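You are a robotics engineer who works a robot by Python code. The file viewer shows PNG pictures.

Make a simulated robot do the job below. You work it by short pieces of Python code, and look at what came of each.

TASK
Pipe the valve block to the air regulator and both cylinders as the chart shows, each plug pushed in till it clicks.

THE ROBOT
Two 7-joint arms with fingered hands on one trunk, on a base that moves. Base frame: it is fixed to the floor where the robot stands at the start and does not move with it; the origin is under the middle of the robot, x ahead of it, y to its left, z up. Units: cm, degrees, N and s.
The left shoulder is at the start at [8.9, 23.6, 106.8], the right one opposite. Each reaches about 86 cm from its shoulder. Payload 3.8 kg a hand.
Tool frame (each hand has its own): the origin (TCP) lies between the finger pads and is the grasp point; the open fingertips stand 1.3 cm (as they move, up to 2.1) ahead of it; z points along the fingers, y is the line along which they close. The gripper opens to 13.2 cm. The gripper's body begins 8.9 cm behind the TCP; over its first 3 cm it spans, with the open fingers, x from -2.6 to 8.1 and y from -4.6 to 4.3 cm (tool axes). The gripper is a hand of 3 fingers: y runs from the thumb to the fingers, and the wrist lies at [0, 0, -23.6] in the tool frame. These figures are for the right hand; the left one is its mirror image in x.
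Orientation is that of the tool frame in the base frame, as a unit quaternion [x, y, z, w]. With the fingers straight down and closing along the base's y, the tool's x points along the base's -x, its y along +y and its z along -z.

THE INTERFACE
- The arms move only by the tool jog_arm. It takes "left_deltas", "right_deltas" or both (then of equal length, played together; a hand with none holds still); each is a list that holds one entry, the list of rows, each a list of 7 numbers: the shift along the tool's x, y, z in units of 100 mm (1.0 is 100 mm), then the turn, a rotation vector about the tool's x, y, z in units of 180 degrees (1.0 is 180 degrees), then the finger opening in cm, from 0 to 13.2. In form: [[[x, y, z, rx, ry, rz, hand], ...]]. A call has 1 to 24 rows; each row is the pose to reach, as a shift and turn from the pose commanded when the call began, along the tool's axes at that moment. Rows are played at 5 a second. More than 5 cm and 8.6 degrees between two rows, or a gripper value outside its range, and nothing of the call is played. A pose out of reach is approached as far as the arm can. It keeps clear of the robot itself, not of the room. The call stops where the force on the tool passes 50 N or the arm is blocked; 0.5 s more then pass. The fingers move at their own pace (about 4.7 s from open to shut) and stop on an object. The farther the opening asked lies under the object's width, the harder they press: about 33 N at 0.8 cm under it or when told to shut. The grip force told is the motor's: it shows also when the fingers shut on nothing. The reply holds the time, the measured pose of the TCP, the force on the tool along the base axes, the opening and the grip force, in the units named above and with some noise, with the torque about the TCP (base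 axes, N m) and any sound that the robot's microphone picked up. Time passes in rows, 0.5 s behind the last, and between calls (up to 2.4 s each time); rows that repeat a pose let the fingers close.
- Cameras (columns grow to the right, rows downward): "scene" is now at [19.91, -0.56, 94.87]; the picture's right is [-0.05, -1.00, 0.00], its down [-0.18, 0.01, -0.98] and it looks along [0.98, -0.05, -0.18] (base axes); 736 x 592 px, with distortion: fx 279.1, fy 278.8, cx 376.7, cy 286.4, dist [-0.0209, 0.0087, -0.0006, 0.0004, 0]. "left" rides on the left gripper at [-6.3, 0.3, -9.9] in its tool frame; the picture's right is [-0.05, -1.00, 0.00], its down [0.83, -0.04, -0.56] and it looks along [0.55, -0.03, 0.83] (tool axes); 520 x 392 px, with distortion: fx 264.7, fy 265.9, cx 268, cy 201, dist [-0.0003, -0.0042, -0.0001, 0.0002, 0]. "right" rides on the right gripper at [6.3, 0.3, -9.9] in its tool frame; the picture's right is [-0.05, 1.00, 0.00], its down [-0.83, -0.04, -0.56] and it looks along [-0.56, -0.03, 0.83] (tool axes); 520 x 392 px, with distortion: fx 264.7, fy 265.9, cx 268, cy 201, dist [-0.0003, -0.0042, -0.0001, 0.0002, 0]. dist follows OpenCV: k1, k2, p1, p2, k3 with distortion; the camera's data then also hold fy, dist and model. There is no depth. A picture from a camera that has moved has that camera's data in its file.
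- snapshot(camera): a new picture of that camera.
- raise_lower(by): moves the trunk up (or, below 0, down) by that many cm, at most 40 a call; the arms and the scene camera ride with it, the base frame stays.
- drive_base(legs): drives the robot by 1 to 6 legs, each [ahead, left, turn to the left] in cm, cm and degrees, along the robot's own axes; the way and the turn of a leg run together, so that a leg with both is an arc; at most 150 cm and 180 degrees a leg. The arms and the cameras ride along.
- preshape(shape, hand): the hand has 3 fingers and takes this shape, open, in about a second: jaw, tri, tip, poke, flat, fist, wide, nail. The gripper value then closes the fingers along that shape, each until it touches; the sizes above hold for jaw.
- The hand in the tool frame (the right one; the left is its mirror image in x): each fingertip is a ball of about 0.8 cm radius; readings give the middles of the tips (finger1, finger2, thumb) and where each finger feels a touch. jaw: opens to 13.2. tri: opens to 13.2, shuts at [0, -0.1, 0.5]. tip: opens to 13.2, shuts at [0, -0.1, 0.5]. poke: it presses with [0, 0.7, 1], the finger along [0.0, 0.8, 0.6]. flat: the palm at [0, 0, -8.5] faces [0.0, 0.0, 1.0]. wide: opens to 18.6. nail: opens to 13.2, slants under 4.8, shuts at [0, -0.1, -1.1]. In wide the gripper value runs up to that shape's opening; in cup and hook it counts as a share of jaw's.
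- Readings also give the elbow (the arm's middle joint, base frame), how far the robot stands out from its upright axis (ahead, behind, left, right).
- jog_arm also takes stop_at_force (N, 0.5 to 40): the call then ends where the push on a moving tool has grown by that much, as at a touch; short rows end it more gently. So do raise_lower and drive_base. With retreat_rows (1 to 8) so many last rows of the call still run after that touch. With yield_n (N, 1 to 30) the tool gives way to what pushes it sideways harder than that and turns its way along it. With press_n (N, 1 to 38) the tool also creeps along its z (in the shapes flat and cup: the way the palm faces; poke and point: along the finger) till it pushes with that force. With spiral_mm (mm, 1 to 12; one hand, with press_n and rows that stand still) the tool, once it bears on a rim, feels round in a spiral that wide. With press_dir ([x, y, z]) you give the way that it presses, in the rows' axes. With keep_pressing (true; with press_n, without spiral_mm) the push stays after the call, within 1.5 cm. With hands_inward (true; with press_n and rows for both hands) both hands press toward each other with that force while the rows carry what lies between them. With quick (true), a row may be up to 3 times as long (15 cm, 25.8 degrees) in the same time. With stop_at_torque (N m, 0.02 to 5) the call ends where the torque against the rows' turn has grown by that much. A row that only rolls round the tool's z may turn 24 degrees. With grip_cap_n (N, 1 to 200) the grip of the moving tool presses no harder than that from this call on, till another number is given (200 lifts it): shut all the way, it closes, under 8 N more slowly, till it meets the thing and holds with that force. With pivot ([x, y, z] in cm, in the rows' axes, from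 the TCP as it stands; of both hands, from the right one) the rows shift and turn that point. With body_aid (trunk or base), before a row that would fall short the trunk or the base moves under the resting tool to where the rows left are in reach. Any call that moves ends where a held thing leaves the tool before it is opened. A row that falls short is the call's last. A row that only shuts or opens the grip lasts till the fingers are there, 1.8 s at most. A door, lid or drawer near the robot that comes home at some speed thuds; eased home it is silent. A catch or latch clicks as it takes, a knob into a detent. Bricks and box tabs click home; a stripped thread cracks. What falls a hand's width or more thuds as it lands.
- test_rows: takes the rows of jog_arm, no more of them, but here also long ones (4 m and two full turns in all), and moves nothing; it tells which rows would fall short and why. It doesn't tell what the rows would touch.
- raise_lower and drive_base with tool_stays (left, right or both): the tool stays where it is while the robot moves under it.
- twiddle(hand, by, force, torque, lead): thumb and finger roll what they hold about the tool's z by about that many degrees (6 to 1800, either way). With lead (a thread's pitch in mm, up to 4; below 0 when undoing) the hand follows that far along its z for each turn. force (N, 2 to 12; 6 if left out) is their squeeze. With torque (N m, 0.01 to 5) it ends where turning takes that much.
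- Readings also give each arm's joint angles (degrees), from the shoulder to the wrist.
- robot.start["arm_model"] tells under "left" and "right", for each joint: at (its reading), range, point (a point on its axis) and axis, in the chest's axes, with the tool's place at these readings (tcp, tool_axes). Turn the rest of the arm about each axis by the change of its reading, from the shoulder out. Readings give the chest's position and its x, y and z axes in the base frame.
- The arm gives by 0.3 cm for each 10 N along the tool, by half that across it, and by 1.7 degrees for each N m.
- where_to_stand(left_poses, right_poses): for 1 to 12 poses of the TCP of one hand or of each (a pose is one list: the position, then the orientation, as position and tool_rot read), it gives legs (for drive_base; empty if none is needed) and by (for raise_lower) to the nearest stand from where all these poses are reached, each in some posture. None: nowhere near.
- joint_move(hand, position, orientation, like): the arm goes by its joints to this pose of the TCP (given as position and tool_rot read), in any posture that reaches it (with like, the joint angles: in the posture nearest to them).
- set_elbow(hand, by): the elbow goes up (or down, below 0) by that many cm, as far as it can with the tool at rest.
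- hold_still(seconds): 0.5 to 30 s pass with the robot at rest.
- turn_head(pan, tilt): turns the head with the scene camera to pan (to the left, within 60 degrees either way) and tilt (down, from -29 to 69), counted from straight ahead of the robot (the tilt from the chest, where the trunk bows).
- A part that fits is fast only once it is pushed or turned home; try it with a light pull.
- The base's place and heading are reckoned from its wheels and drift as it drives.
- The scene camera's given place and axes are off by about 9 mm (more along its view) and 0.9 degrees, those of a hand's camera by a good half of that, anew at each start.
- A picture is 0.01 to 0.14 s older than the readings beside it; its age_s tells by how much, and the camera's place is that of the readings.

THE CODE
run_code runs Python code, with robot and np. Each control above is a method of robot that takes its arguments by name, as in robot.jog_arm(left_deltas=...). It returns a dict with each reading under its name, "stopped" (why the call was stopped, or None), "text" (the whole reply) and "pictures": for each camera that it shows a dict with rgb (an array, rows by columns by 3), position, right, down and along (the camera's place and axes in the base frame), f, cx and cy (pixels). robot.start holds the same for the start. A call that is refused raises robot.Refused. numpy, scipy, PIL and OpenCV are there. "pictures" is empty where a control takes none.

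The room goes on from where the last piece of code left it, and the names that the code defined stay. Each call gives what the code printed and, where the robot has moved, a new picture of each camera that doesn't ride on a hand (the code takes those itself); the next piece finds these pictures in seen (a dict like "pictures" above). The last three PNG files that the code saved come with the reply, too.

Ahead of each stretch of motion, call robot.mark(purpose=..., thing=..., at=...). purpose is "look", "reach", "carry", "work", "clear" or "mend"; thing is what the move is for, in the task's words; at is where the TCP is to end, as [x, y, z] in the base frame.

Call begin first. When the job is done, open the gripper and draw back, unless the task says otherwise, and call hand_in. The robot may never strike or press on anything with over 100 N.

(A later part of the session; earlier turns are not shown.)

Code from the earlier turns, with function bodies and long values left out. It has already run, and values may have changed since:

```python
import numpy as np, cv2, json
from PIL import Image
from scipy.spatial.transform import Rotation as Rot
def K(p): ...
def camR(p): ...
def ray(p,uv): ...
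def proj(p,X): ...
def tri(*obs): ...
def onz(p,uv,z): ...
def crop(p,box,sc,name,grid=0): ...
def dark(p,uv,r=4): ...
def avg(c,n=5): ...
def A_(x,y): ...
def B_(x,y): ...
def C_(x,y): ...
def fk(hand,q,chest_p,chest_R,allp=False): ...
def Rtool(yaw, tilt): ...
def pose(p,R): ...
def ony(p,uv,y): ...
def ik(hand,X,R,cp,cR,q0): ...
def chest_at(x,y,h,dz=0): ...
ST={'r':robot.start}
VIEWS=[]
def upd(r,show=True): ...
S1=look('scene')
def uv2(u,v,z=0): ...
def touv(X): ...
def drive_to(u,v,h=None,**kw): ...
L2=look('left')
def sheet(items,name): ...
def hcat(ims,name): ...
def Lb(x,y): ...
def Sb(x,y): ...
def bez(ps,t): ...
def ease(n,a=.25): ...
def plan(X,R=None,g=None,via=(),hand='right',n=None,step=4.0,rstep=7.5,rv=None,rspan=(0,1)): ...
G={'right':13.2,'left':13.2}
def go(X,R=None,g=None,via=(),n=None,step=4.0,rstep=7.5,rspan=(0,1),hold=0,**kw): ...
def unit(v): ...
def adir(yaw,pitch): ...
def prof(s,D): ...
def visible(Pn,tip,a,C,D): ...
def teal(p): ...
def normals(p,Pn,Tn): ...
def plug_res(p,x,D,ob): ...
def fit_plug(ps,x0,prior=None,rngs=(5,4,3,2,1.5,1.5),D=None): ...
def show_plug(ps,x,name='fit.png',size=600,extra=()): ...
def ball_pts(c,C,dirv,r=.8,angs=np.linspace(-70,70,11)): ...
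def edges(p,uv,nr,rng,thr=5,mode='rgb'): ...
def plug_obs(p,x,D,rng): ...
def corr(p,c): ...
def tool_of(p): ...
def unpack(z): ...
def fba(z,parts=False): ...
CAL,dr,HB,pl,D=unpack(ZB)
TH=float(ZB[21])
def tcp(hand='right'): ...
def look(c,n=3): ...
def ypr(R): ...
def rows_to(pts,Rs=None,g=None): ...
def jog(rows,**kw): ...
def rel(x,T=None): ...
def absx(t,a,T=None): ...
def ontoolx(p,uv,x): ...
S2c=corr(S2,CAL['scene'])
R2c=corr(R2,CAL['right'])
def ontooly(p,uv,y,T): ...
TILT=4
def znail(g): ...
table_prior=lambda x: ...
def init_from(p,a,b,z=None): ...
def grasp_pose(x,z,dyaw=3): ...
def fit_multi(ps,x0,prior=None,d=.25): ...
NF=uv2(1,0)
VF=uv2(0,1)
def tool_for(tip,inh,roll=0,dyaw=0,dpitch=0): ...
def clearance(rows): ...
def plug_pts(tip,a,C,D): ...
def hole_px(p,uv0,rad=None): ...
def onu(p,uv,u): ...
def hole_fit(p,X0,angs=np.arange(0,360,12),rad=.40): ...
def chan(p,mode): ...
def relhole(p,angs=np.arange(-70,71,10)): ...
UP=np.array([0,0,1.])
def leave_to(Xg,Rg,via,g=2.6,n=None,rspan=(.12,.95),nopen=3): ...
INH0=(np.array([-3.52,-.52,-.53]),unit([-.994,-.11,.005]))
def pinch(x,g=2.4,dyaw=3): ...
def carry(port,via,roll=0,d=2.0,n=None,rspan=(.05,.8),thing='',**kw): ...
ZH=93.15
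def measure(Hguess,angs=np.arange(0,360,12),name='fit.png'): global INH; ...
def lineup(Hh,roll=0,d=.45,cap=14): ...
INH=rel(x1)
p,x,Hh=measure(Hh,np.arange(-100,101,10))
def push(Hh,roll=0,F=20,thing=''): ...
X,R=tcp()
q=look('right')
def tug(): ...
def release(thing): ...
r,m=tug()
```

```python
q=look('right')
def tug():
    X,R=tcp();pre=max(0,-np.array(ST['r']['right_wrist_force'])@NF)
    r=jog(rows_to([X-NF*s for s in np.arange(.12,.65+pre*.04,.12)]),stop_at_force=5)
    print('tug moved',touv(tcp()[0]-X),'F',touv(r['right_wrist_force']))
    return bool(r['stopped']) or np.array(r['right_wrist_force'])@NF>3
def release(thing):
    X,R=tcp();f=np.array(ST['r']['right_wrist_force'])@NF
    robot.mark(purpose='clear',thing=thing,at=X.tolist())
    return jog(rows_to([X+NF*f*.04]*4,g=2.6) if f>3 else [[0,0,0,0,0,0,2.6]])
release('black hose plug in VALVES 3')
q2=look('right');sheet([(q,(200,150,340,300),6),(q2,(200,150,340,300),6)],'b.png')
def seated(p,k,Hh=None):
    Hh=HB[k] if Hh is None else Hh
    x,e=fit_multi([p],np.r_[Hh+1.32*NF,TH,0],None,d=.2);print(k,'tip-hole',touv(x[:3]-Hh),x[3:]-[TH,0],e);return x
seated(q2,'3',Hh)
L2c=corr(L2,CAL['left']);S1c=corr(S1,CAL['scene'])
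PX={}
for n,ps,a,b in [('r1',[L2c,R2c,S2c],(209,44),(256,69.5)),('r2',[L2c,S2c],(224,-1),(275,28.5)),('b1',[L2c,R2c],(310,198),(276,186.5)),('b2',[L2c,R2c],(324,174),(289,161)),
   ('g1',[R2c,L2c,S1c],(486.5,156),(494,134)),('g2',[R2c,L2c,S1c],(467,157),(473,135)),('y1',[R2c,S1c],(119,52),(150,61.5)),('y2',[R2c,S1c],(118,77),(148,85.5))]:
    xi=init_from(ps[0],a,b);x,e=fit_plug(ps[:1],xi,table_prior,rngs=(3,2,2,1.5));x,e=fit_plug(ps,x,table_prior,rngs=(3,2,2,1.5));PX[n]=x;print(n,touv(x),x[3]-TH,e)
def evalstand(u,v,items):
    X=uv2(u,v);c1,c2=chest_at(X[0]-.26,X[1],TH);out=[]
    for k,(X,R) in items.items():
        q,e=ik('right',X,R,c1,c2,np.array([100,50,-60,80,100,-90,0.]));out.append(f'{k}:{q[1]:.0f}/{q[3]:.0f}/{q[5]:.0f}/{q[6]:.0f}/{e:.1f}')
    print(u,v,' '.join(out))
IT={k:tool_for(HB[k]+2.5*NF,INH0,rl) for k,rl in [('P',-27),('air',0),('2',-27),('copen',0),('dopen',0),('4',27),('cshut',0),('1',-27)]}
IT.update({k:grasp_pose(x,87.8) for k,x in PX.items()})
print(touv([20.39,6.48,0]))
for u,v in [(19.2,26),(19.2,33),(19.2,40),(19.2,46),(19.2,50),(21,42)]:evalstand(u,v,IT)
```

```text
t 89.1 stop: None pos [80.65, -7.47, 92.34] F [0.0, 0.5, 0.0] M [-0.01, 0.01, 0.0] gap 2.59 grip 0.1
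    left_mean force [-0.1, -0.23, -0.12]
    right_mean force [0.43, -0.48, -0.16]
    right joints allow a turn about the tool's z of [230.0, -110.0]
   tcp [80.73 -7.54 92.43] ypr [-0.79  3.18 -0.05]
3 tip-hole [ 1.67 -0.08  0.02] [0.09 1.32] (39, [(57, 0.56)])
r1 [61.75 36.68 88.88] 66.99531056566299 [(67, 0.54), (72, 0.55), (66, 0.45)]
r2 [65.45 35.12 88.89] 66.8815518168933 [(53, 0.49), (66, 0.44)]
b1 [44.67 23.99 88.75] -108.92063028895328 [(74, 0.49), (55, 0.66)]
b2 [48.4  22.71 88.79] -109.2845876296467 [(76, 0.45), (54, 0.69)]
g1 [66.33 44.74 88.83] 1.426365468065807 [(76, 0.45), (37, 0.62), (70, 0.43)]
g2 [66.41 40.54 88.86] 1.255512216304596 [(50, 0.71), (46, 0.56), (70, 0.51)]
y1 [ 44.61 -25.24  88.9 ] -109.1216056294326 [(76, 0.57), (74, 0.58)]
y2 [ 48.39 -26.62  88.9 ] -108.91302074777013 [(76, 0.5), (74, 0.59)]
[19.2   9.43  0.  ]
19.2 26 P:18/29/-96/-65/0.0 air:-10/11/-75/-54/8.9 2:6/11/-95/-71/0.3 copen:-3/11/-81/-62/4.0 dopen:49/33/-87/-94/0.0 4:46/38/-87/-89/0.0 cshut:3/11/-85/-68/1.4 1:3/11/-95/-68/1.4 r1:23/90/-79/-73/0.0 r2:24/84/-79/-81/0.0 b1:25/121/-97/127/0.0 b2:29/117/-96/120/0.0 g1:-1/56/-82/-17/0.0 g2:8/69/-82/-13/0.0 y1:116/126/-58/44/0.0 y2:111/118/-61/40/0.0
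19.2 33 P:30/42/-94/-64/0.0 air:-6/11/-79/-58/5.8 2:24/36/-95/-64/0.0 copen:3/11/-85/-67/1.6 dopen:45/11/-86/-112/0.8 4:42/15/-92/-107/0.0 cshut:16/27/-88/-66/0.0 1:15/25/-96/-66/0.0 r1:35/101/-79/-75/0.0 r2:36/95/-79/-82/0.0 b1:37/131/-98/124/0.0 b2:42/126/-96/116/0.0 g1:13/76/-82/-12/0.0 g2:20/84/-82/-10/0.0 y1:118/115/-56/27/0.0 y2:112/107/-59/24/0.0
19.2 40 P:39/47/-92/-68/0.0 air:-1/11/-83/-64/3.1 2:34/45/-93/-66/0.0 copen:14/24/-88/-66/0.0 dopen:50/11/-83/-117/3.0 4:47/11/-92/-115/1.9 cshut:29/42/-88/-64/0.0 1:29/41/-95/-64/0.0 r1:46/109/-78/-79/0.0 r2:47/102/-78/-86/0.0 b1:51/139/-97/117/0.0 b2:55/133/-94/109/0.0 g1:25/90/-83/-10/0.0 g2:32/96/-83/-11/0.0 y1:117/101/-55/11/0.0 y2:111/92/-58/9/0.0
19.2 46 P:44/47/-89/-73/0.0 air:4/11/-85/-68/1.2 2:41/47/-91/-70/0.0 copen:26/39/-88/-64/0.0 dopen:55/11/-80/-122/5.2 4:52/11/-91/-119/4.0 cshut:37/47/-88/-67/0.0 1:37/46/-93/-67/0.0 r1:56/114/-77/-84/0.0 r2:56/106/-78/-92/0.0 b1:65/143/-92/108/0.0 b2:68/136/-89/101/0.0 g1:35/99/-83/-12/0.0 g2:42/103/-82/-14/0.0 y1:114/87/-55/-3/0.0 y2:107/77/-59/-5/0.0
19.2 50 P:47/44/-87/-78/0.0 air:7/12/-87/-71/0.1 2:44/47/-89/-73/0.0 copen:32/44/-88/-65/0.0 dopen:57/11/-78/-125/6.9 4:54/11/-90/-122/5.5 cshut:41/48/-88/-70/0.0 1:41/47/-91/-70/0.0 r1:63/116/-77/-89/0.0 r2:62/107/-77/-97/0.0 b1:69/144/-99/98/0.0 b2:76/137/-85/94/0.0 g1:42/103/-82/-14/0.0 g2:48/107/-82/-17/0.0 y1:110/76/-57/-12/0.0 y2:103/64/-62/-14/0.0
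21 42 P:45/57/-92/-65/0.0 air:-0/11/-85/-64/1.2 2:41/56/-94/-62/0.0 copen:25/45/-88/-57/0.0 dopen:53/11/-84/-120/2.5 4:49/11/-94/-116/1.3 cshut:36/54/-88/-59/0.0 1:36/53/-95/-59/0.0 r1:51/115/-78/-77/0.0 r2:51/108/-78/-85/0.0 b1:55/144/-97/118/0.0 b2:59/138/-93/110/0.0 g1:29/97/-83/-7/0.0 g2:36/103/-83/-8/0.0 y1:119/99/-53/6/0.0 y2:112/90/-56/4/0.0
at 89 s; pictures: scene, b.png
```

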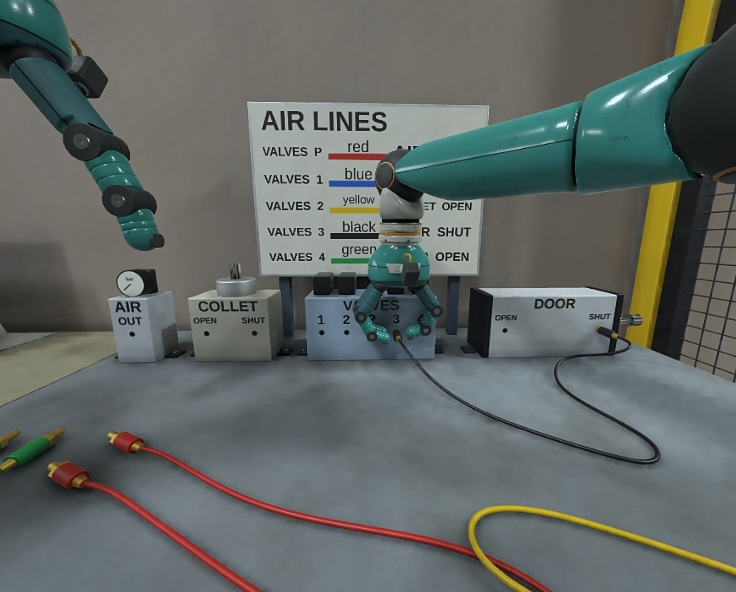

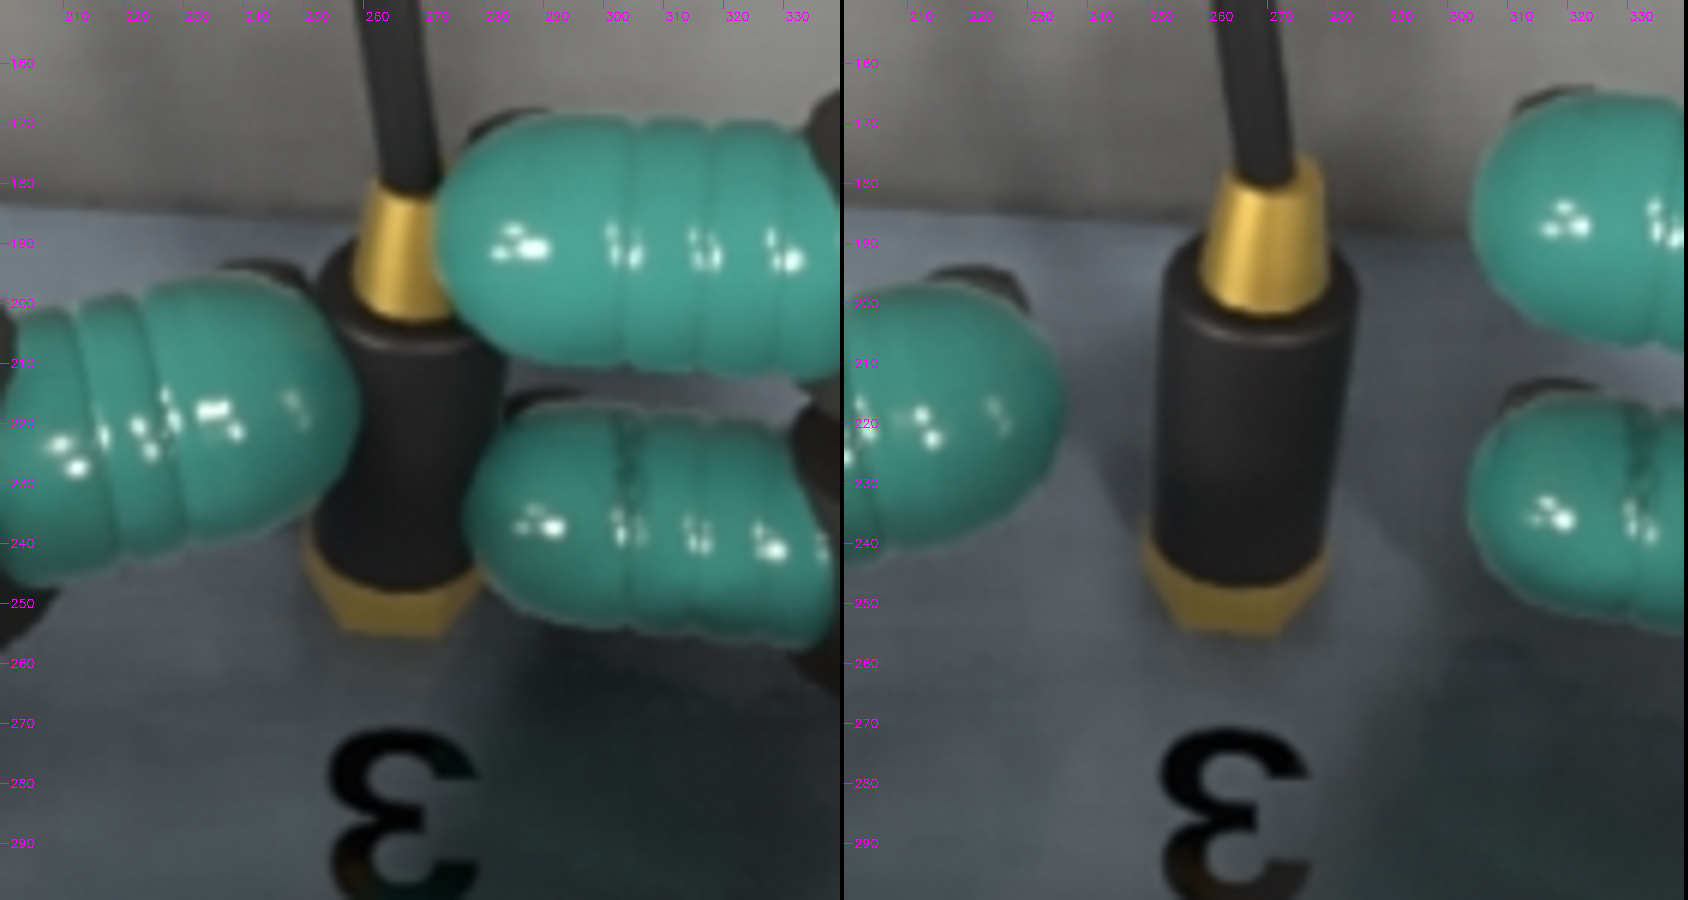

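```python
def sweep_start(xt,xn,z):
    yaw=(xt[3]+xn[3])/2;Rg=Rtool(yaw,TILT);mid=(xt[:3]+xn[:3])/2
    a=adir(yaw,0);mid=mid+a*((xt[:3]-mid)@a)-3.1*a;sg=np.sign((xn[:3]-xt[:3])@Rg[:,1])
    B=mid-sg*4.3*Rg[:,1];B[2]=z;return B,Rg,sg
STAND=(22,51)
shift=uv2(*STAND)-np.r_[ST['r']['robot x, y, heading'][:2],0]
B,Rg,sg=sweep_start(PX['r2'],PX['r1'],99.0);print(touv(B),sg)
X,R=tcp()
rows=plan(B-shift,Rg,7.0,via=[X+[0,0,6]-.7*NF,X+[0,0,8]-5*NF],n=14,rspan=(.25,1))
for w in rows[:3]:w[6]=2.6
Xl,Rl=tcp('left');lrows=plan(Xl+uv2(-12,14,1),hand='left',n=len(rows))
print(clearance(rows)[:,3:].T,robot.test_rows(right_deltas=[rows],left_deltas=[lrows])['text'])
robot.mark(purpose='reach',thing='red hose plug',at=(B-shift).tolist())
r=jog(rows,left_deltas=[lrows]);print(r['stands out'],r['left_position'],r['left_elbow'])
robot.mark(purpose='look',thing='the way to the left along the bench',at=tcp()[0].tolist())
r=upd(robot.turn_head(pan=55,tilt=30))
Sx=look('scene')
```

```text
[66.35 31.37 99.  ] 1.0
[[-1.29 -1.12 -0.62  0.58  2.37  3.99  5.16  6.33  7.51  8.73 10.   11.22 12.14 12.7  12.9 ]
 [ 4.95  5.88  7.38  9.16 10.42 11.1  11.44 11.59 11.63 11.59 11.49 11.37 11.27 11.2  11.18]] every row is in reach
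left fingertips at the last pose, as now bent (base frame): [[54.1, 44.4, 109.2], [51.7, 44.7, 109.2], [51.0, 29.8, 109.3]]
right fingertips at the last pose, as now bent (base frame): [[58.7, -19.3, 99.8], [59.9, -17.3, 100.0], [63.0, -20.7, 100.1]]
t 92.5 stop: None pos [61.0, -19.35, 98.91] F [0.1, 0.0, -0.5] M [0.01, 0.03, -0.03] gap 6.99 grip 0.1
    left joints allow a turn about the tool's z of [120.0, -240.0]
    right joints allow a turn about the tool's z of [260.0, -70.0]
   tcp [ 61.14 -19.31  98.8 ] ypr [58.28  4.11 -0.28]
[50.8, 28.0, 61.6, 53.5] [51.96, 37.2, 109.75] [31.96, 59.31, 129.91]
t 94.0 stop: None pos [61.02, -19.31, 98.92] F [0.5, -0.3, 0.1] M [-0.02, -0.03, -0.01] gap 6.99 grip 0.2
    cut short leg 1
at 94 s; pictures: scene
```

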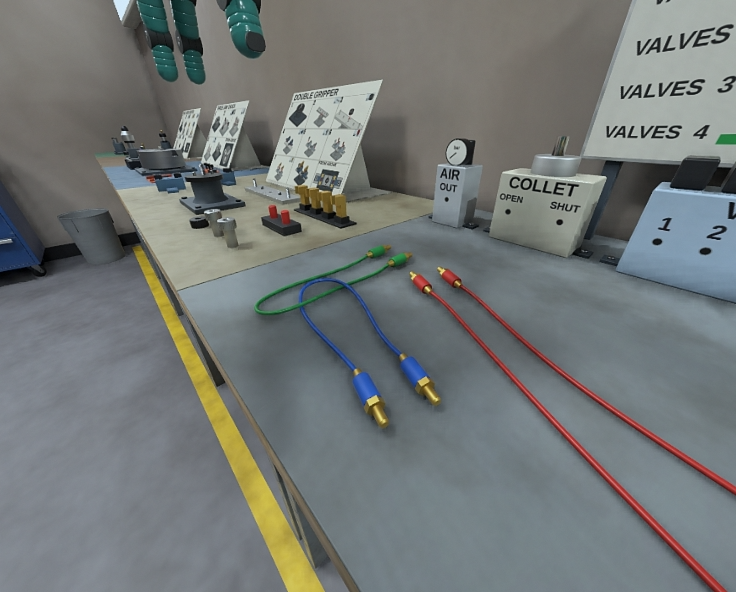

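```python
print(r['head pan, tilt'],r['text'].split('head pan')[1])
ed=[touv(onz(Sx,q,88.15)) for q in [(361,590),(262,432),(178,290),(115,190)]];print(ed)
assert min(e[0] for e in ed[:3])>38.5
robot.mark(purpose='reach',thing='red hose plug',at=B.tolist())
r=drive_to(*STAND)
r=upd(robot.turn_head(pan=-35,tilt=30));print(r['head pan, tilt'])
Sx=look('scene');Ra=look('right');La=look('left')
Image.fromarray(Ra['rgb']).resize((1040,784),Image.BICUBIC).save('r.png')
for n in('r1','r2'):
    x,e=fit_multi([Ra],PX[n],table_prior,d=.4);x2,e2=fit_multi([Sx],x,table_prior,d=.4);print(n,touv(x),x[3]-TH,e,touv(x2),x2[3]-TH,e2,touv(x-PX[n]))
```

```text
[45.8, 30.0] , tilt: [45.8, 30.0]
cut short: leg 1
[array([38.96, 19.72, 88.15]), array([38.9 , 29.36, 88.15]), array([39.07, 53.38, 88.15]), array([ 38.62, 135.76,  88.15])]
t 100.6 stop: stopped in leg 1: the robot was blocked (the scanner: something stands in the base's way); the commanded pose is now the measured one pos [65.06, 0.39, 98.83] F [0.4, -0.3, -0.1] M [-0.02, 0.04, 0.01] gap 6.99 grip 0.0
    stops so far 1
    stopped in leg 1 the robot was blocked (the scanner: something stands in the base's way); the commanded pose is now the measured one
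leg [ 3.2 41.5 -1. ] base [24.73, 26.67, -8.3]
t 102.5 stop: None pos [65.06, 0.39, 98.83] F [0.7, 0.3, -0.2] M [0.0, 0.03, -0.04] gap 6.99 grip 0.1
    stops so far 1
[-35.0, 30.0]
r1 [61.65 37.06 88.79] 66.77055425334316 (53, [(68, 0.48)]) [62.01 36.79 88.75] 66.66310792349279 (54, [(72, 0.42)]) [-0.1   0.39 -0.09]
r2 [65.35 35.5  88.77] 67.23164881183041 (50, [(68, 0.46)]) [65.75 35.21 88.74] 66.65743956125654 (58, [(72, 0.33)]) [-0.1   0.38 -0.11]
at 103 s; pictures: scene, r.png
```

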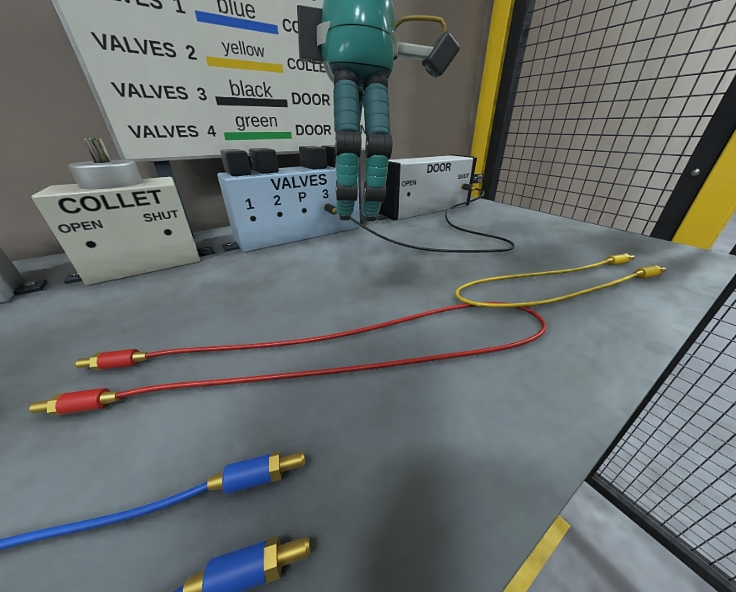

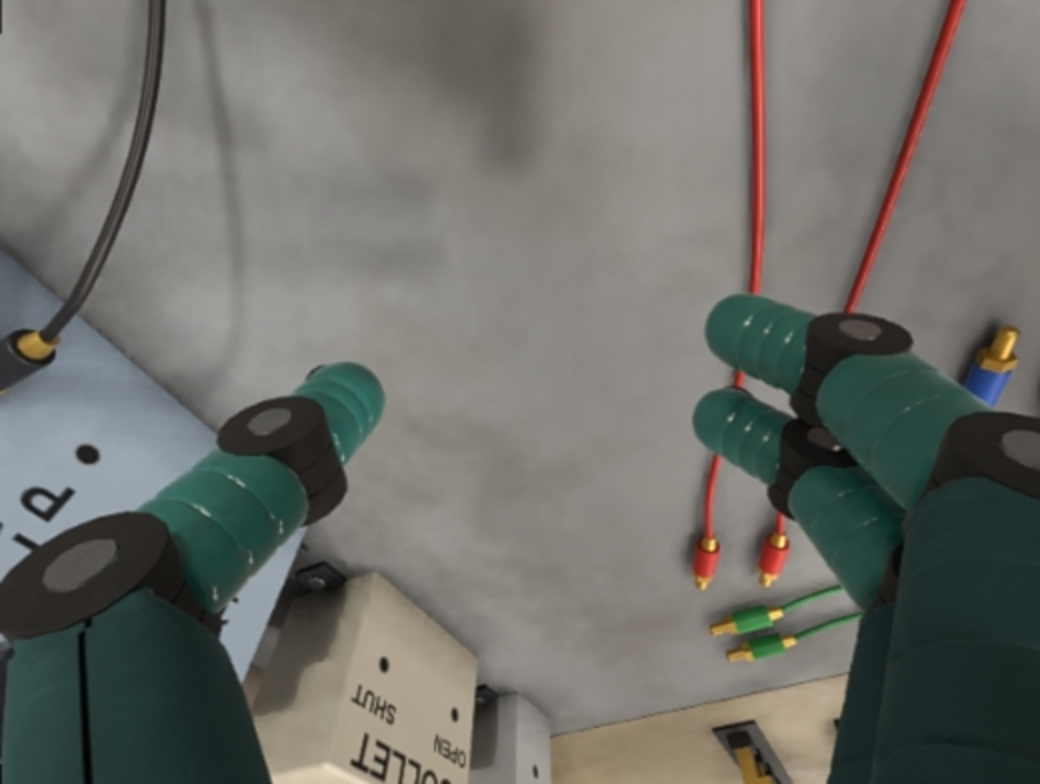

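```python
Sl=corr([v for v in VIEWS if v['cam']=='scene'][-2],CAL['scene'])
print('legs',[touv(onz(Sl,q,0)) for q in [(313,568),(332,556),(217,387),(225,383)]],'base',touv([24.73,26.67,0]))
def evalstand(u,v,items,dh=0):
    X=uv2(u,v);c1,c2=chest_at(X[0]-.26,X[1],TH+dh);out=[]
    for k,(X,R) in items.items():
        q,e=ik('right',X,R,c1,c2,np.array([100,50,-60,80,100,-90,0.]));out.append(f'{k}:{q[1]:.0f}/{q[3]:.0f}/{q[6]:.0f}/{e:.1f}')
    print(u,v,dh,' '.join(out))
for u,v,dh in [(19.5,30,12),(19.5,30,18),(19.5,30,24),(18,30,30)]:evalstand(u,v,IT,dh)
im=La['rgb'].copy();im=np.array(Image.fromarray(im).resize((1040,784),Image.BICUBIC))
for u in (36,33,30):
    for q in proj(La,[uv2(u,v,87) for v in np.arange(10,60,2)]):cv2.circle(im,(int(q[0]*2),int(q[1]*2)),2,(255,0,255),-1)
Image.fromarray(im).save('l.png');print(touv(La['position']))
print(robot.where_to_stand(right_poses=[pose(*IT[k]) for k in ('P','air','r1','r2')])['text'])
```

```text
legs [array([42.45, 47.98,  0.  ]), array([47.7 , 46.44,  0.  ]), array([ 42.97, 131.37,   0.  ]), array([ 46.51, 131.28,  -0.  ])] base [20.5  30.04  0.  ]
19.5 30 12 P:50/66/-50/0.0 air:2/11/-55/3.3 2:45/62/-48/0.0 copen:24/39/-49/0.0 dopen:76/54/-90/0.0 4:71/58/-85/0.0 cshut:38/57/-47/0.0 1:38/56/-47/0.0 r1:44/109/-64/0.0 r2:46/104/-72/0.0 b1:41/136/136/0.0 b2:47/132/128/0.0 g1:23/84/-2/0.0 g2:30/92/-1/0.0 y1:135/125/30/0.0 y2:129/117/27/0.0
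19.5 30 18 P:61/75/-46/0.0 air:7/11/-54/1.4 2:55/71/-43/0.0 copen:36/54/-41/0.0 dopen:87/62/-88/0.0 4:82/66/-85/0.0 cshut:49/67/-41/0.0 1:49/67/-42/0.0 r1:52/115/-60/0.0 r2:54/110/-68/0.0 b1:46/140/141/0.0 b2:53/137/132/0.0 g1:30/90/3/0.0 g2:37/99/4/0.0 y1:143/125/26/0.0 y2:137/118/24/0.0
19.5 30 24 P:71/83/-42/0.0 air:21/28/-45/0.0 2:65/80/-40/0.0 copen:47/65/-36/0.0 dopen:98/68/-88/0.0 4:94/72/-89/0.0 cshut:59/76/-37/0.0 1:60/76/-38/0.0 r1:59/121/-56/0.0 r2:62/116/-64/0.0 b1:38/144/160/0.1 b2:59/142/137/0.0 g1:38/97/7/0.0 g2:45/105/8/0.0 y1:147/125/20/0.0 y2:146/118/20/0.0
18 30 30 P:79/85/-42/0.0 air:33/40/-40/0.0 2:74/82/-39/0.0 copen:56/69/-34/0.0 dopen:104/67/-92/0.0 4:102/72/-96/0.0 cshut:68/79/-37/0.0 1:68/79/-37/0.0 r1:67/124/-55/0.0 r2:70/119/-63/0.0 b1:33/144/164/1.0 b2:58/144/147/0.0 g1:46/101/9/0.0 g2:53/108/9/0.0 y1:147/123/9/0.0 y2:147/116/13/0.0
[ 53.3   65.23 119.58]
legs: [[-7.5, 7.5, 0.0], [0.0, 0.0, 60.0]]
by: 0.0
at 103 s; pictures: scene, l.png
```

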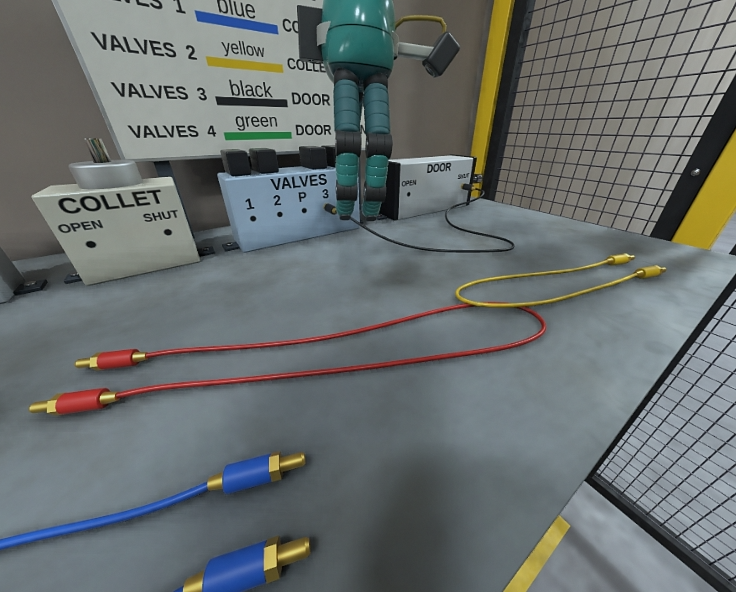

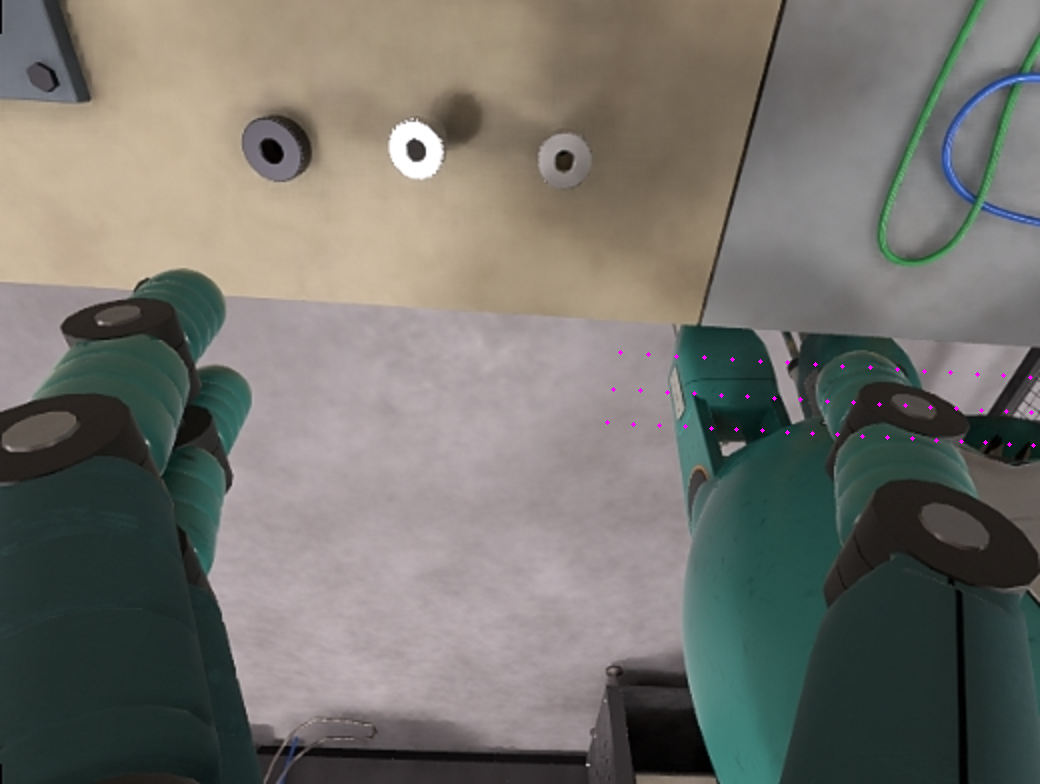

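```python
B,Rg,sg=sweep_start(PX['r2'],PX['r1'],91.8)
robot.mark(purpose='reach',thing='red hose plug',at=B.tolist())
r=drive_to(19.9,29.3,TH+26)
Sx=look('scene');Ra=look('right')
for n in('r1','r2'):
    x2,e2=fit_multi([Sx],PX[n],table_prior,d=.4);x,e=fit_multi([Ra],x2,table_prior,d=.4);print(n,touv(x),x[3]-TH,e,touv(x2),x2[3]-TH,e2,touv(x-PX[n]))
for k in ('air','1','2','P','dopen'):print(k,touv(onz(Sx,dark(Sx,proj(Sx,HB[k])[0],6),ZH)-HB[k]))
show_plug([Ra,Sx],x,extra=[PX['r1'][:3]])
```

```text
t 104.4 stop: None pos [71.93, 20.27, 98.83] F [-0.3, -0.4, 0.5] M [0.0, 0.0, -0.01] gap 6.99 grip 0.1
    stops so far 1
leg [-0.8 -0.6 25.8] base [24.02, 26.33, 18.3]
r1 [61.72 37.07 88.75] 67.29750053935362 (42, [(63, 0.66)]) [61.95 37.06 88.73] 67.19688218121283 (58, [(74, 0.4)]) [-0.04  0.4  -0.13]
r2 [65.46 35.5  88.77] 67.09557756300524 (57, [(76, 0.44)]) [65.67 35.49 88.72] 67.25973622979319 (57, [(74, 0.41)]) [ 0.01  0.38 -0.12]
air [-0.27  0.36  0.02]
1 [-0.11  0.5   0.02]
2 [-0.09  0.53  0.02]
P [-0.07  0.54  0.02]
dopen [0.07 0.61 0.02]
at 104 s; pictures: scene, fit.png
```

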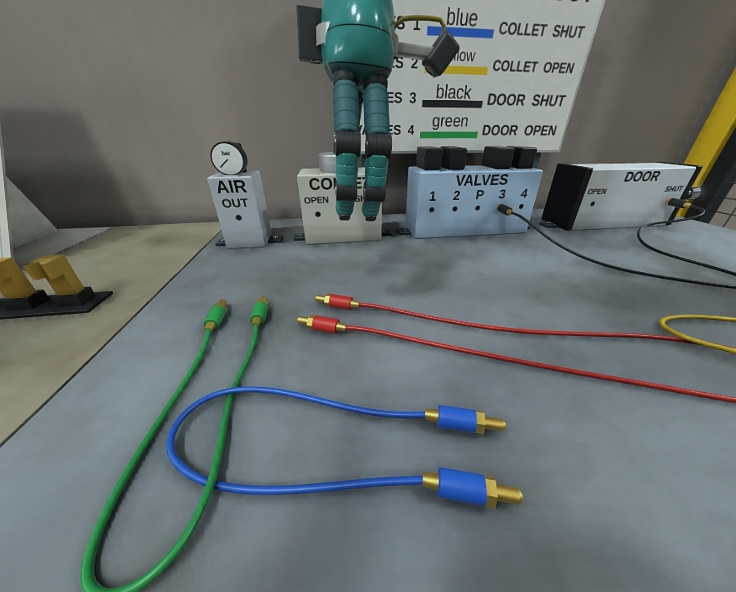

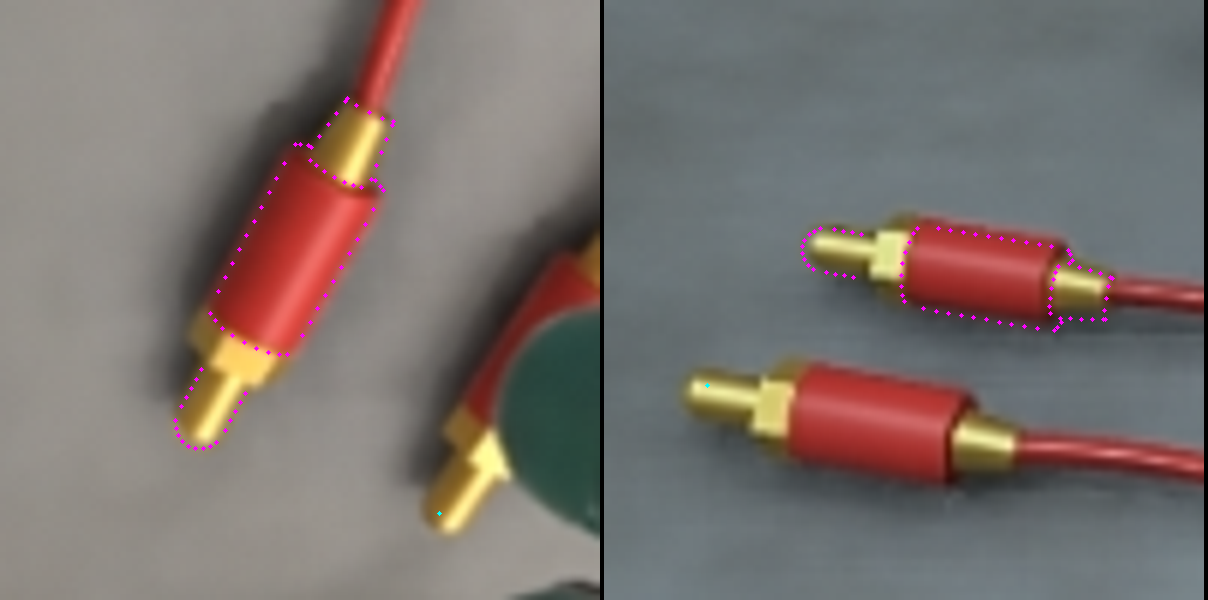

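```python
for k in HB:HB[k]=HB[k]+.48*VF
for k in PX:PX[k][:3]+=.4*VF
def sweep(nt,nn,dist=3.3):
    p=look('right');xt,e=fit_multi([p],PX[nt],table_prior);d=xt[:3]-PX[nt][:3];print(nt,touv(xt),e,'shift',touv(d));assert e[0]>35 and np.linalg.norm(d)<1
    xn=PX[nn].copy();xn[:3]+=d
    z=znail(7)+.17;B,Rg,sg=sweep_start(xt,xn,z);yv=unit(Rg[:,1]*[1,1,0])*sg;X,R=tcp()
    pts=[bez([X,np.r_[B[:2],X[2]-.3],B],e) for e in (.2,.45,.68,.86,1)]+[B-yv*dist*e for e in ease(8)]
    r=jog(rows_to(pts,Rg,7.0),stop_at_force=8);assert not r['stopped']
    x=xt.copy();x[:3]-=yv*(dist-.65)
    p=look('right');x,e=fit_multi([p],x,table_prior);print(touv(x),x[3]-TH,e,rel(x));show_plug([p],x,'a.png');assert e[0]>35
    Xg,Rg=grasp_pose(x,88.9);X,R=tcp()
    r=jog(plan(Xg,Rg,2.5,via=[np.r_[Xg[:2],X[2]+.1]]*2,n=12));print(r['right_fingertips'])
    p=look('right');x,e=fit_multi([p],x,table_prior);print(touv(x),x[3]-TH,e,rel(x));show_plug([p],x,'b.png')
    Image.fromarray(p['rgb']).resize((780,588),Image.BICUBIC).save('r.png')
    return x
B,Rg,sg=sweep_start(PX['r2'],PX['r1'],91.6)
r=go(B,Rg,7.0,via=[B+[0,0,3]],n=7)
x=sweep('r2','r1')
```

```text
t 106.1 stop: None pos [70.23, 21.6, 91.51] F [0.2, -0.3, 0.1] M [-0.02, 0.03, -0.04] gap 6.99 grip 0.1
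    right joints allow a turn about the tool's z of [240.0, -110.0]
    stops so far 1
r2 [65.38 35.52 88.74] (51, [(72, 0.41)]) shift [-0.07  0.   -0.15]
t 109.1 stop: None pos [72.92, 19.78, 89.62] F [-0.8, 0.7, -0.4] M [0.0, 0.0, 0.02] gap 6.99 grip 0.1
    right joints allow a turn about the tool's z of [240.0, -100.0]
    stops so far 1
   tcp [73.19 20.07 89.5 ] ypr [58.58  4.01 -0.13]
[67.99 34.42 88.75] 64.35079102123626 (43, [(71, 0.68)]) (array([-2.81,  2.75,  0.94]), array([-1.  , -0.05,  0.05]))
t 113.0 stop: None pos [70.28, 20.92, 89.08] F [0.0, 0.3, -0.2] M [-0.01, 0.04, -0.04] gap 2.45 grip 0.0
    right joints allow a turn about the tool's z of [240.0, -100.0]
    stops so far 1
   tcp [70.26 21.15 88.99] ypr [58.96  4.13  0.28]
[[1.11, 2.14, -1.09], [-1.16, 2.07, -1.11], [-0.01, -2.2, -1.16]]
[67.7  34.56 88.79] 62.28654978923175 (45, [(68, 0.68)]) (array([-3.48, -0.01,  0.45]), array([-0.99, -0.09,  0.05]))
at 113 s; pictures: scene, a.png, b.png, r.png
```

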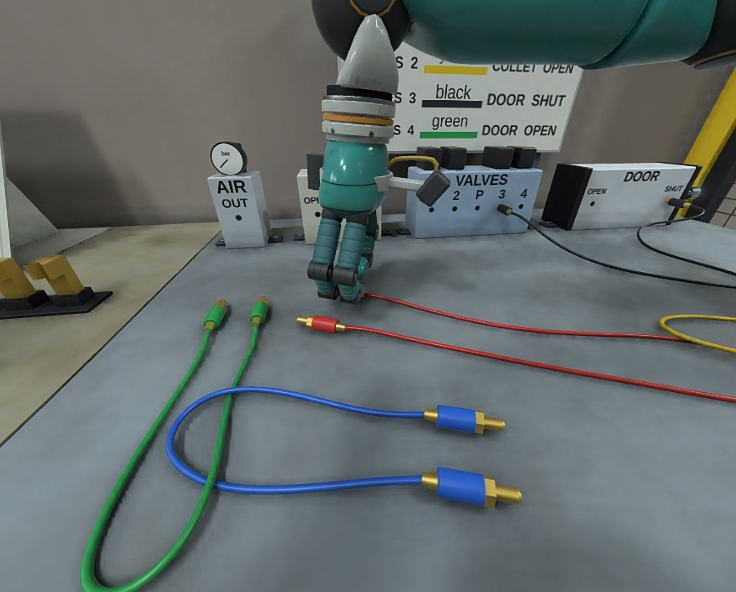

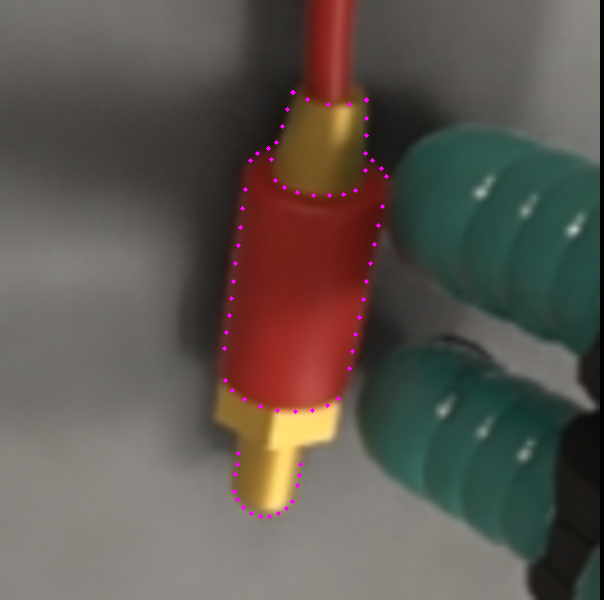

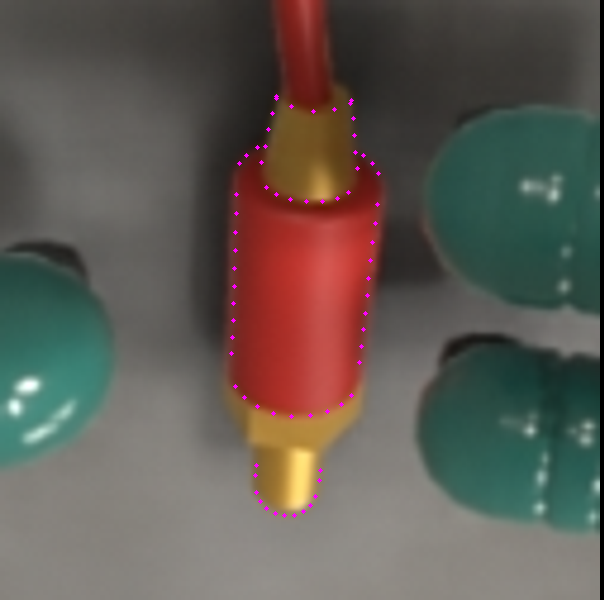

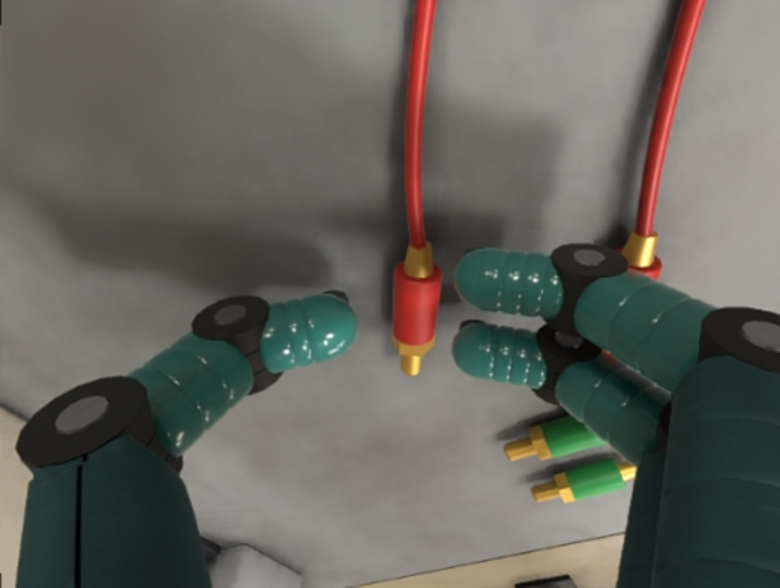

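```python
def pinch(x,g=2.4,dyaw=4):
    Xg,Rg=grasp_pose(x,88.15,dyaw)
    X,R=tcp();n=max(3,int((X[2]-88.15)/.45)+1);g=G['right'] if G['right']<2.7 else g
    r=jog(plan(Xg,Rg,g,via=[[Xg[0],Xg[1],(X[2]*2+88.15)/3]],n=n)+rows_to([[Xg[0],Xg[1],z] for z in np.arange(88.05,87.2,-.1)],Rg,g),stop_at_force=2.5)
    z=tcp()[0][2];assert r['stopped'] and z<88.1,z
    r=jog([[0,0,0,0,0,0,0.0]]*2,grip_cap_n=8,press_n=3);print(r['right_fingertips'])
    p=look('right');xx,e=fit_multi([p],absx([-3.45,-.42,-.82],[-1,-.08,.04]),None,d=.12);print('pinched',rel(xx),e);ST['pinch']=(p,xx)
    assert .4<r['right_finger_gap']<1.4 and all(t is not None for t in r['right_touch'])
    return r
def carry(port,via,roll=0,d=1.6,n=None,rspan=(.05,.8),thing='',lift=7,lead=4,**kw):
    global INH
    Xp,Rp=tool_for(port-d*NF,INH0,roll);X,R=tcp()
    rows=plan(Xp,Rp,0.0,via=[X+[0,0,lift],*via,Xp-lead*NF+[0,0,1.5]],n=n,rspan=rspan,**kw)
    c=clearance(rows)[1:,3:].min(0);tx=robot.test_rows(right_deltas=[rows])['text'];print(len(rows),c,tx.split('\n')[0])
    assert c[0]>1.0 and 'every row' in tx
    robot.mark(purpose='carry',thing=thing,at=Xp.tolist());INH=INH0
    r=jog(rows,grip_cap_n=13);print(r['right_fingertips']);return r
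INH0=(np.array([-3.45,-.52,-.62]),unit([-.993,-.115,.035]));SG=3.4
pinch(x)
carry(HB['P'],[uv2(68,22,97),uv2(64,2,97)],roll=-22,thing='red hose plug to VALVES P',lead=8,n=18)
p,x,Hh=measure(HB['P'])
```

```text
t 115.7 stop: stopped in row 11 (right hand): the force on the tool changed by as much as was asked; the commanded pose now lies on the row's line, as far along as the tool got pos [69.99, 21.35, 87.76] F [0.4, -0.6, 0.3] M [0.01, 0.03, -0.01] gap 2.5 grip 0.2
    right_touch [[1.52, 1.53, -0.26], None, None]
    right joints allow a turn about the tool's z of [240.0, -110.0]
    stops so far 1
    stopped in row 11 (right hand) the force on the tool changed by as much as was asked; the commanded pose now lies on the row's line, as far along as the tool got
   tcp [70.07 21.39 87.69] ypr [57.69  4.24  0.19]
t 117.8 stop: None pos [69.99, 21.3, 87.74] F [0.1, -0.4, 2.7] M [-0.01, 0.02, 0.0] gap 0.81 grip 7.7
    left_mean force [0.11, 0.35, 0.59]
    right_mean force [-0.39, -0.07, 3.62]
    right_touch [[1.08, 0.77, -0.8], [-1.09, 0.37, -0.94], [-0.07, -0.77, -1.06]]
    right joints allow a turn about the tool's z of [240.0, -110.0]
    stops so far 1
   tcp [70.12 21.35 87.6 ] ypr [57.7   4.13  0.28]
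[[1.19, 1.11, -1.23], [-1.14, 0.96, -1.08], [-0.03, -1.4, -1.28]]
pinched (array([-3.42, -0.57, -0.9 ]), array([-0.99, -0.13,  0.05])) (34, [(56, 0.84)])
18 [1.59 0.94] every row is in reach
t 121.7 stop: None pos [78.35, -2.99, 92.56] F [-0.8, -0.1, 0.7] M [0.03, 0.0, 0.01] gap 0.57 grip 13.2
    right_touch [[0.93, 0.46, -0.93], [-1.1, 0.56, -0.89], [-0.1, -0.8, -0.96]]
    right joints allow a turn about the tool's z of [210.0, -140.0]
    stops so far 1
   tcp [78.52 -2.72 92.47] ypr [ -1.8   -0.66 -21.9 ]
[[1.17, 1.01, -1.06], [-1.14, 0.96, -1.08], [-0.03, -1.4, -1.28]]
tip [81.39  9.14 93.42] yaw,pitch [-1.86 -2.17] (34, [(49, 0.63)]) (array([-3.32, -0.56, -0.84]), array([-0.99, -0.13,  0.08])) 
hole [82.94  9.15 93.15] 0.07 d [ 1.55  0.01 -0.27]
at 122 s; pictures: scene, fit.png
```

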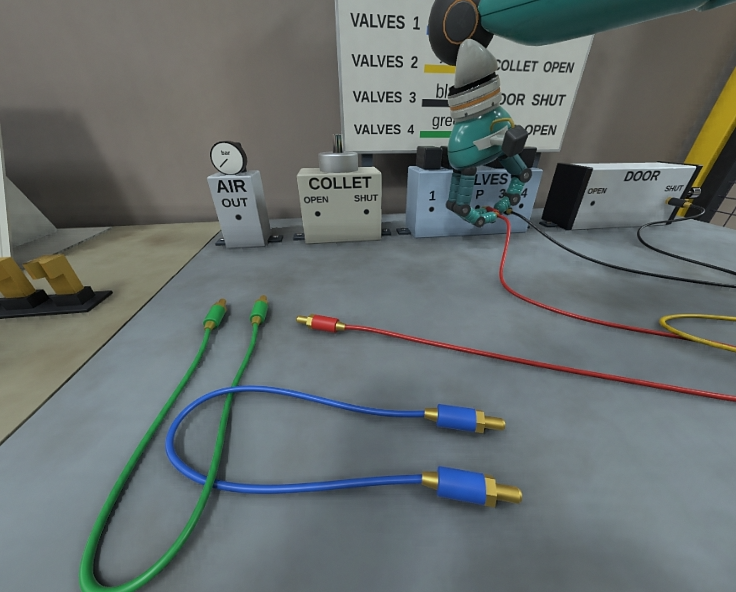

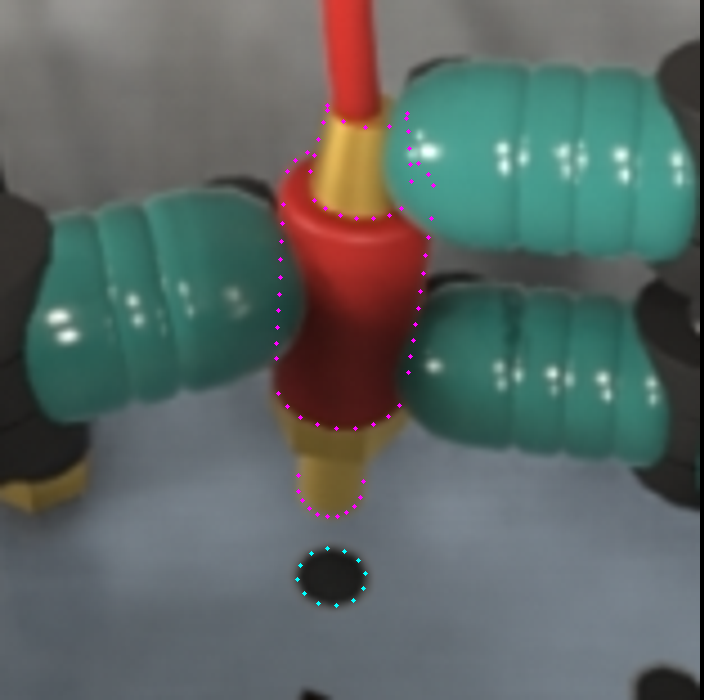

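```python
def measure(Hguess,angs=np.arange(0,360,12),name='fit.png'):
    global INH
    p=look('right',5);tz=np.mean([t[2] for t in ST['r']['right_touch'] if t is not None])
    z0=np.interp(tz,[-1.0,-.9,-.5],[-.8,-.7,-.53]);a0=np.interp(tz,[-.9,-.5],[.055,.01])
    pri=lambda x:[(rel(x,p['tcp'])[0][2]-z0)*4,(rel(x,p['tcp'])[1][2]-a0)*15]
    x,e=fit_multi([p],absx(*INH,T=p['tcp']),pri,d=.15)
    Hg=np.array(Hguess,float);Hg[2]=ZH
    if len(angs)==30:Hg=onz(p,dark(p,proj(p,Hg)[0],12),ZH)
    Hh,e2=hole_fit(p,Hg,angs);INH=rel(x,p['tcp'])
    print('tip',touv(x),'yaw,pitch',x[3:]-[TH,0],e,INH,'\nhole',touv(Hh),e2,'d',touv(Hh-x[:3]))
    t=np.radians(np.arange(0,360,30))[:,None];show_plug([p],x,name,700,extra=Hh+.4*(UP*np.cos(t)+VF*np.sin(t)))
    return p,x,Hh
def lineup(Hh,roll=0,d=.55):
    Xp,Rp=tool_for(Hh-d*NF,INH,roll)
    r=jog(plan(Xp,Rp,0.0,n=4))
    return measure(Hh,np.arange(-80,81,10)-roll)
def push(Hh,roll=0,F=23,thing=''):
    X,R=tcp();tip=absx(*INH)[:3];d=(Hh-tip)@NF
    ds=max(d-.1,.25);X1,R1=tool_for(Hh-ds*NF,INH,roll)
    pts=[(X+X1)/2,X1]+[X1+NF*s for s in np.arange(.16,ds+1.32+1.75,.19)]
    Rs=[R@Rot.from_rotvec(Rot.from_matrix(R.T@R1).as_rotvec()/2).as_matrix()]+[R1]*(len(pts)-1)
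    robot.mark(purpose='work',thing=thing,at=(X1+(ds+1.4)*NF).tolist())
    r=jog(rows_to(pts,Rs),stop_at_force=F)
    print('tip rel hole',touv(absx(*INH)[:3]-Hh),'F',touv(r['right_wrist_force']),r['right_fingertips'])
    q=look('right');sheet([(q,(150,130,390,320),4)],'b.png');return r
p,x,Hh=measure(HB['P'])
h2=hole_fit(p,onz(p,dark(p,proj(p,Hh+4*VF)[0],12),ZH))[0];print('spacing',np.linalg.norm(h2-Hh))
p,x,Hh=lineup(Hh,-22)
```

```text
tip [81.42  9.13 93.4 ] yaw,pitch [-1.75 -1.93] (34, [(49, 0.61)]) (array([-3.36, -0.56, -0.81]), array([-0.99, -0.13,  0.08])) 
hole [82.94  9.15 93.15] 0.08 d [ 1.52  0.02 -0.25]
spacing 3.9729284727854544
t 123.0 stop: None pos [79.29, -3.19, 92.13] F [0.4, 0.4, -0.3] M [-0.03, 0.0, -0.03] gap 0.57 grip 12.5
    right_touch [[1.02, 0.46, -0.97], [-1.1, 0.57, -0.86], [-0.11, -0.76, -1.01]]
    right joints allow a turn about the tool's z of [210.0, -130.0]
    stops so far 1
   tcp [79.6  -3.11 92.17] ypr [  0.01   1.77 -21.84]
tip [82.58  9.   93.2 ] yaw,pitch [0.33 1.15] (36, [(50, 0.62)]) (array([-3.43, -0.56, -0.77]), array([-0.99, -0.13,  0.06])) 
hole [83.19  8.98 93.15] 0.12 d [ 0.61 -0.02 -0.05]
at 123 s; pictures: scene, fit.png
```

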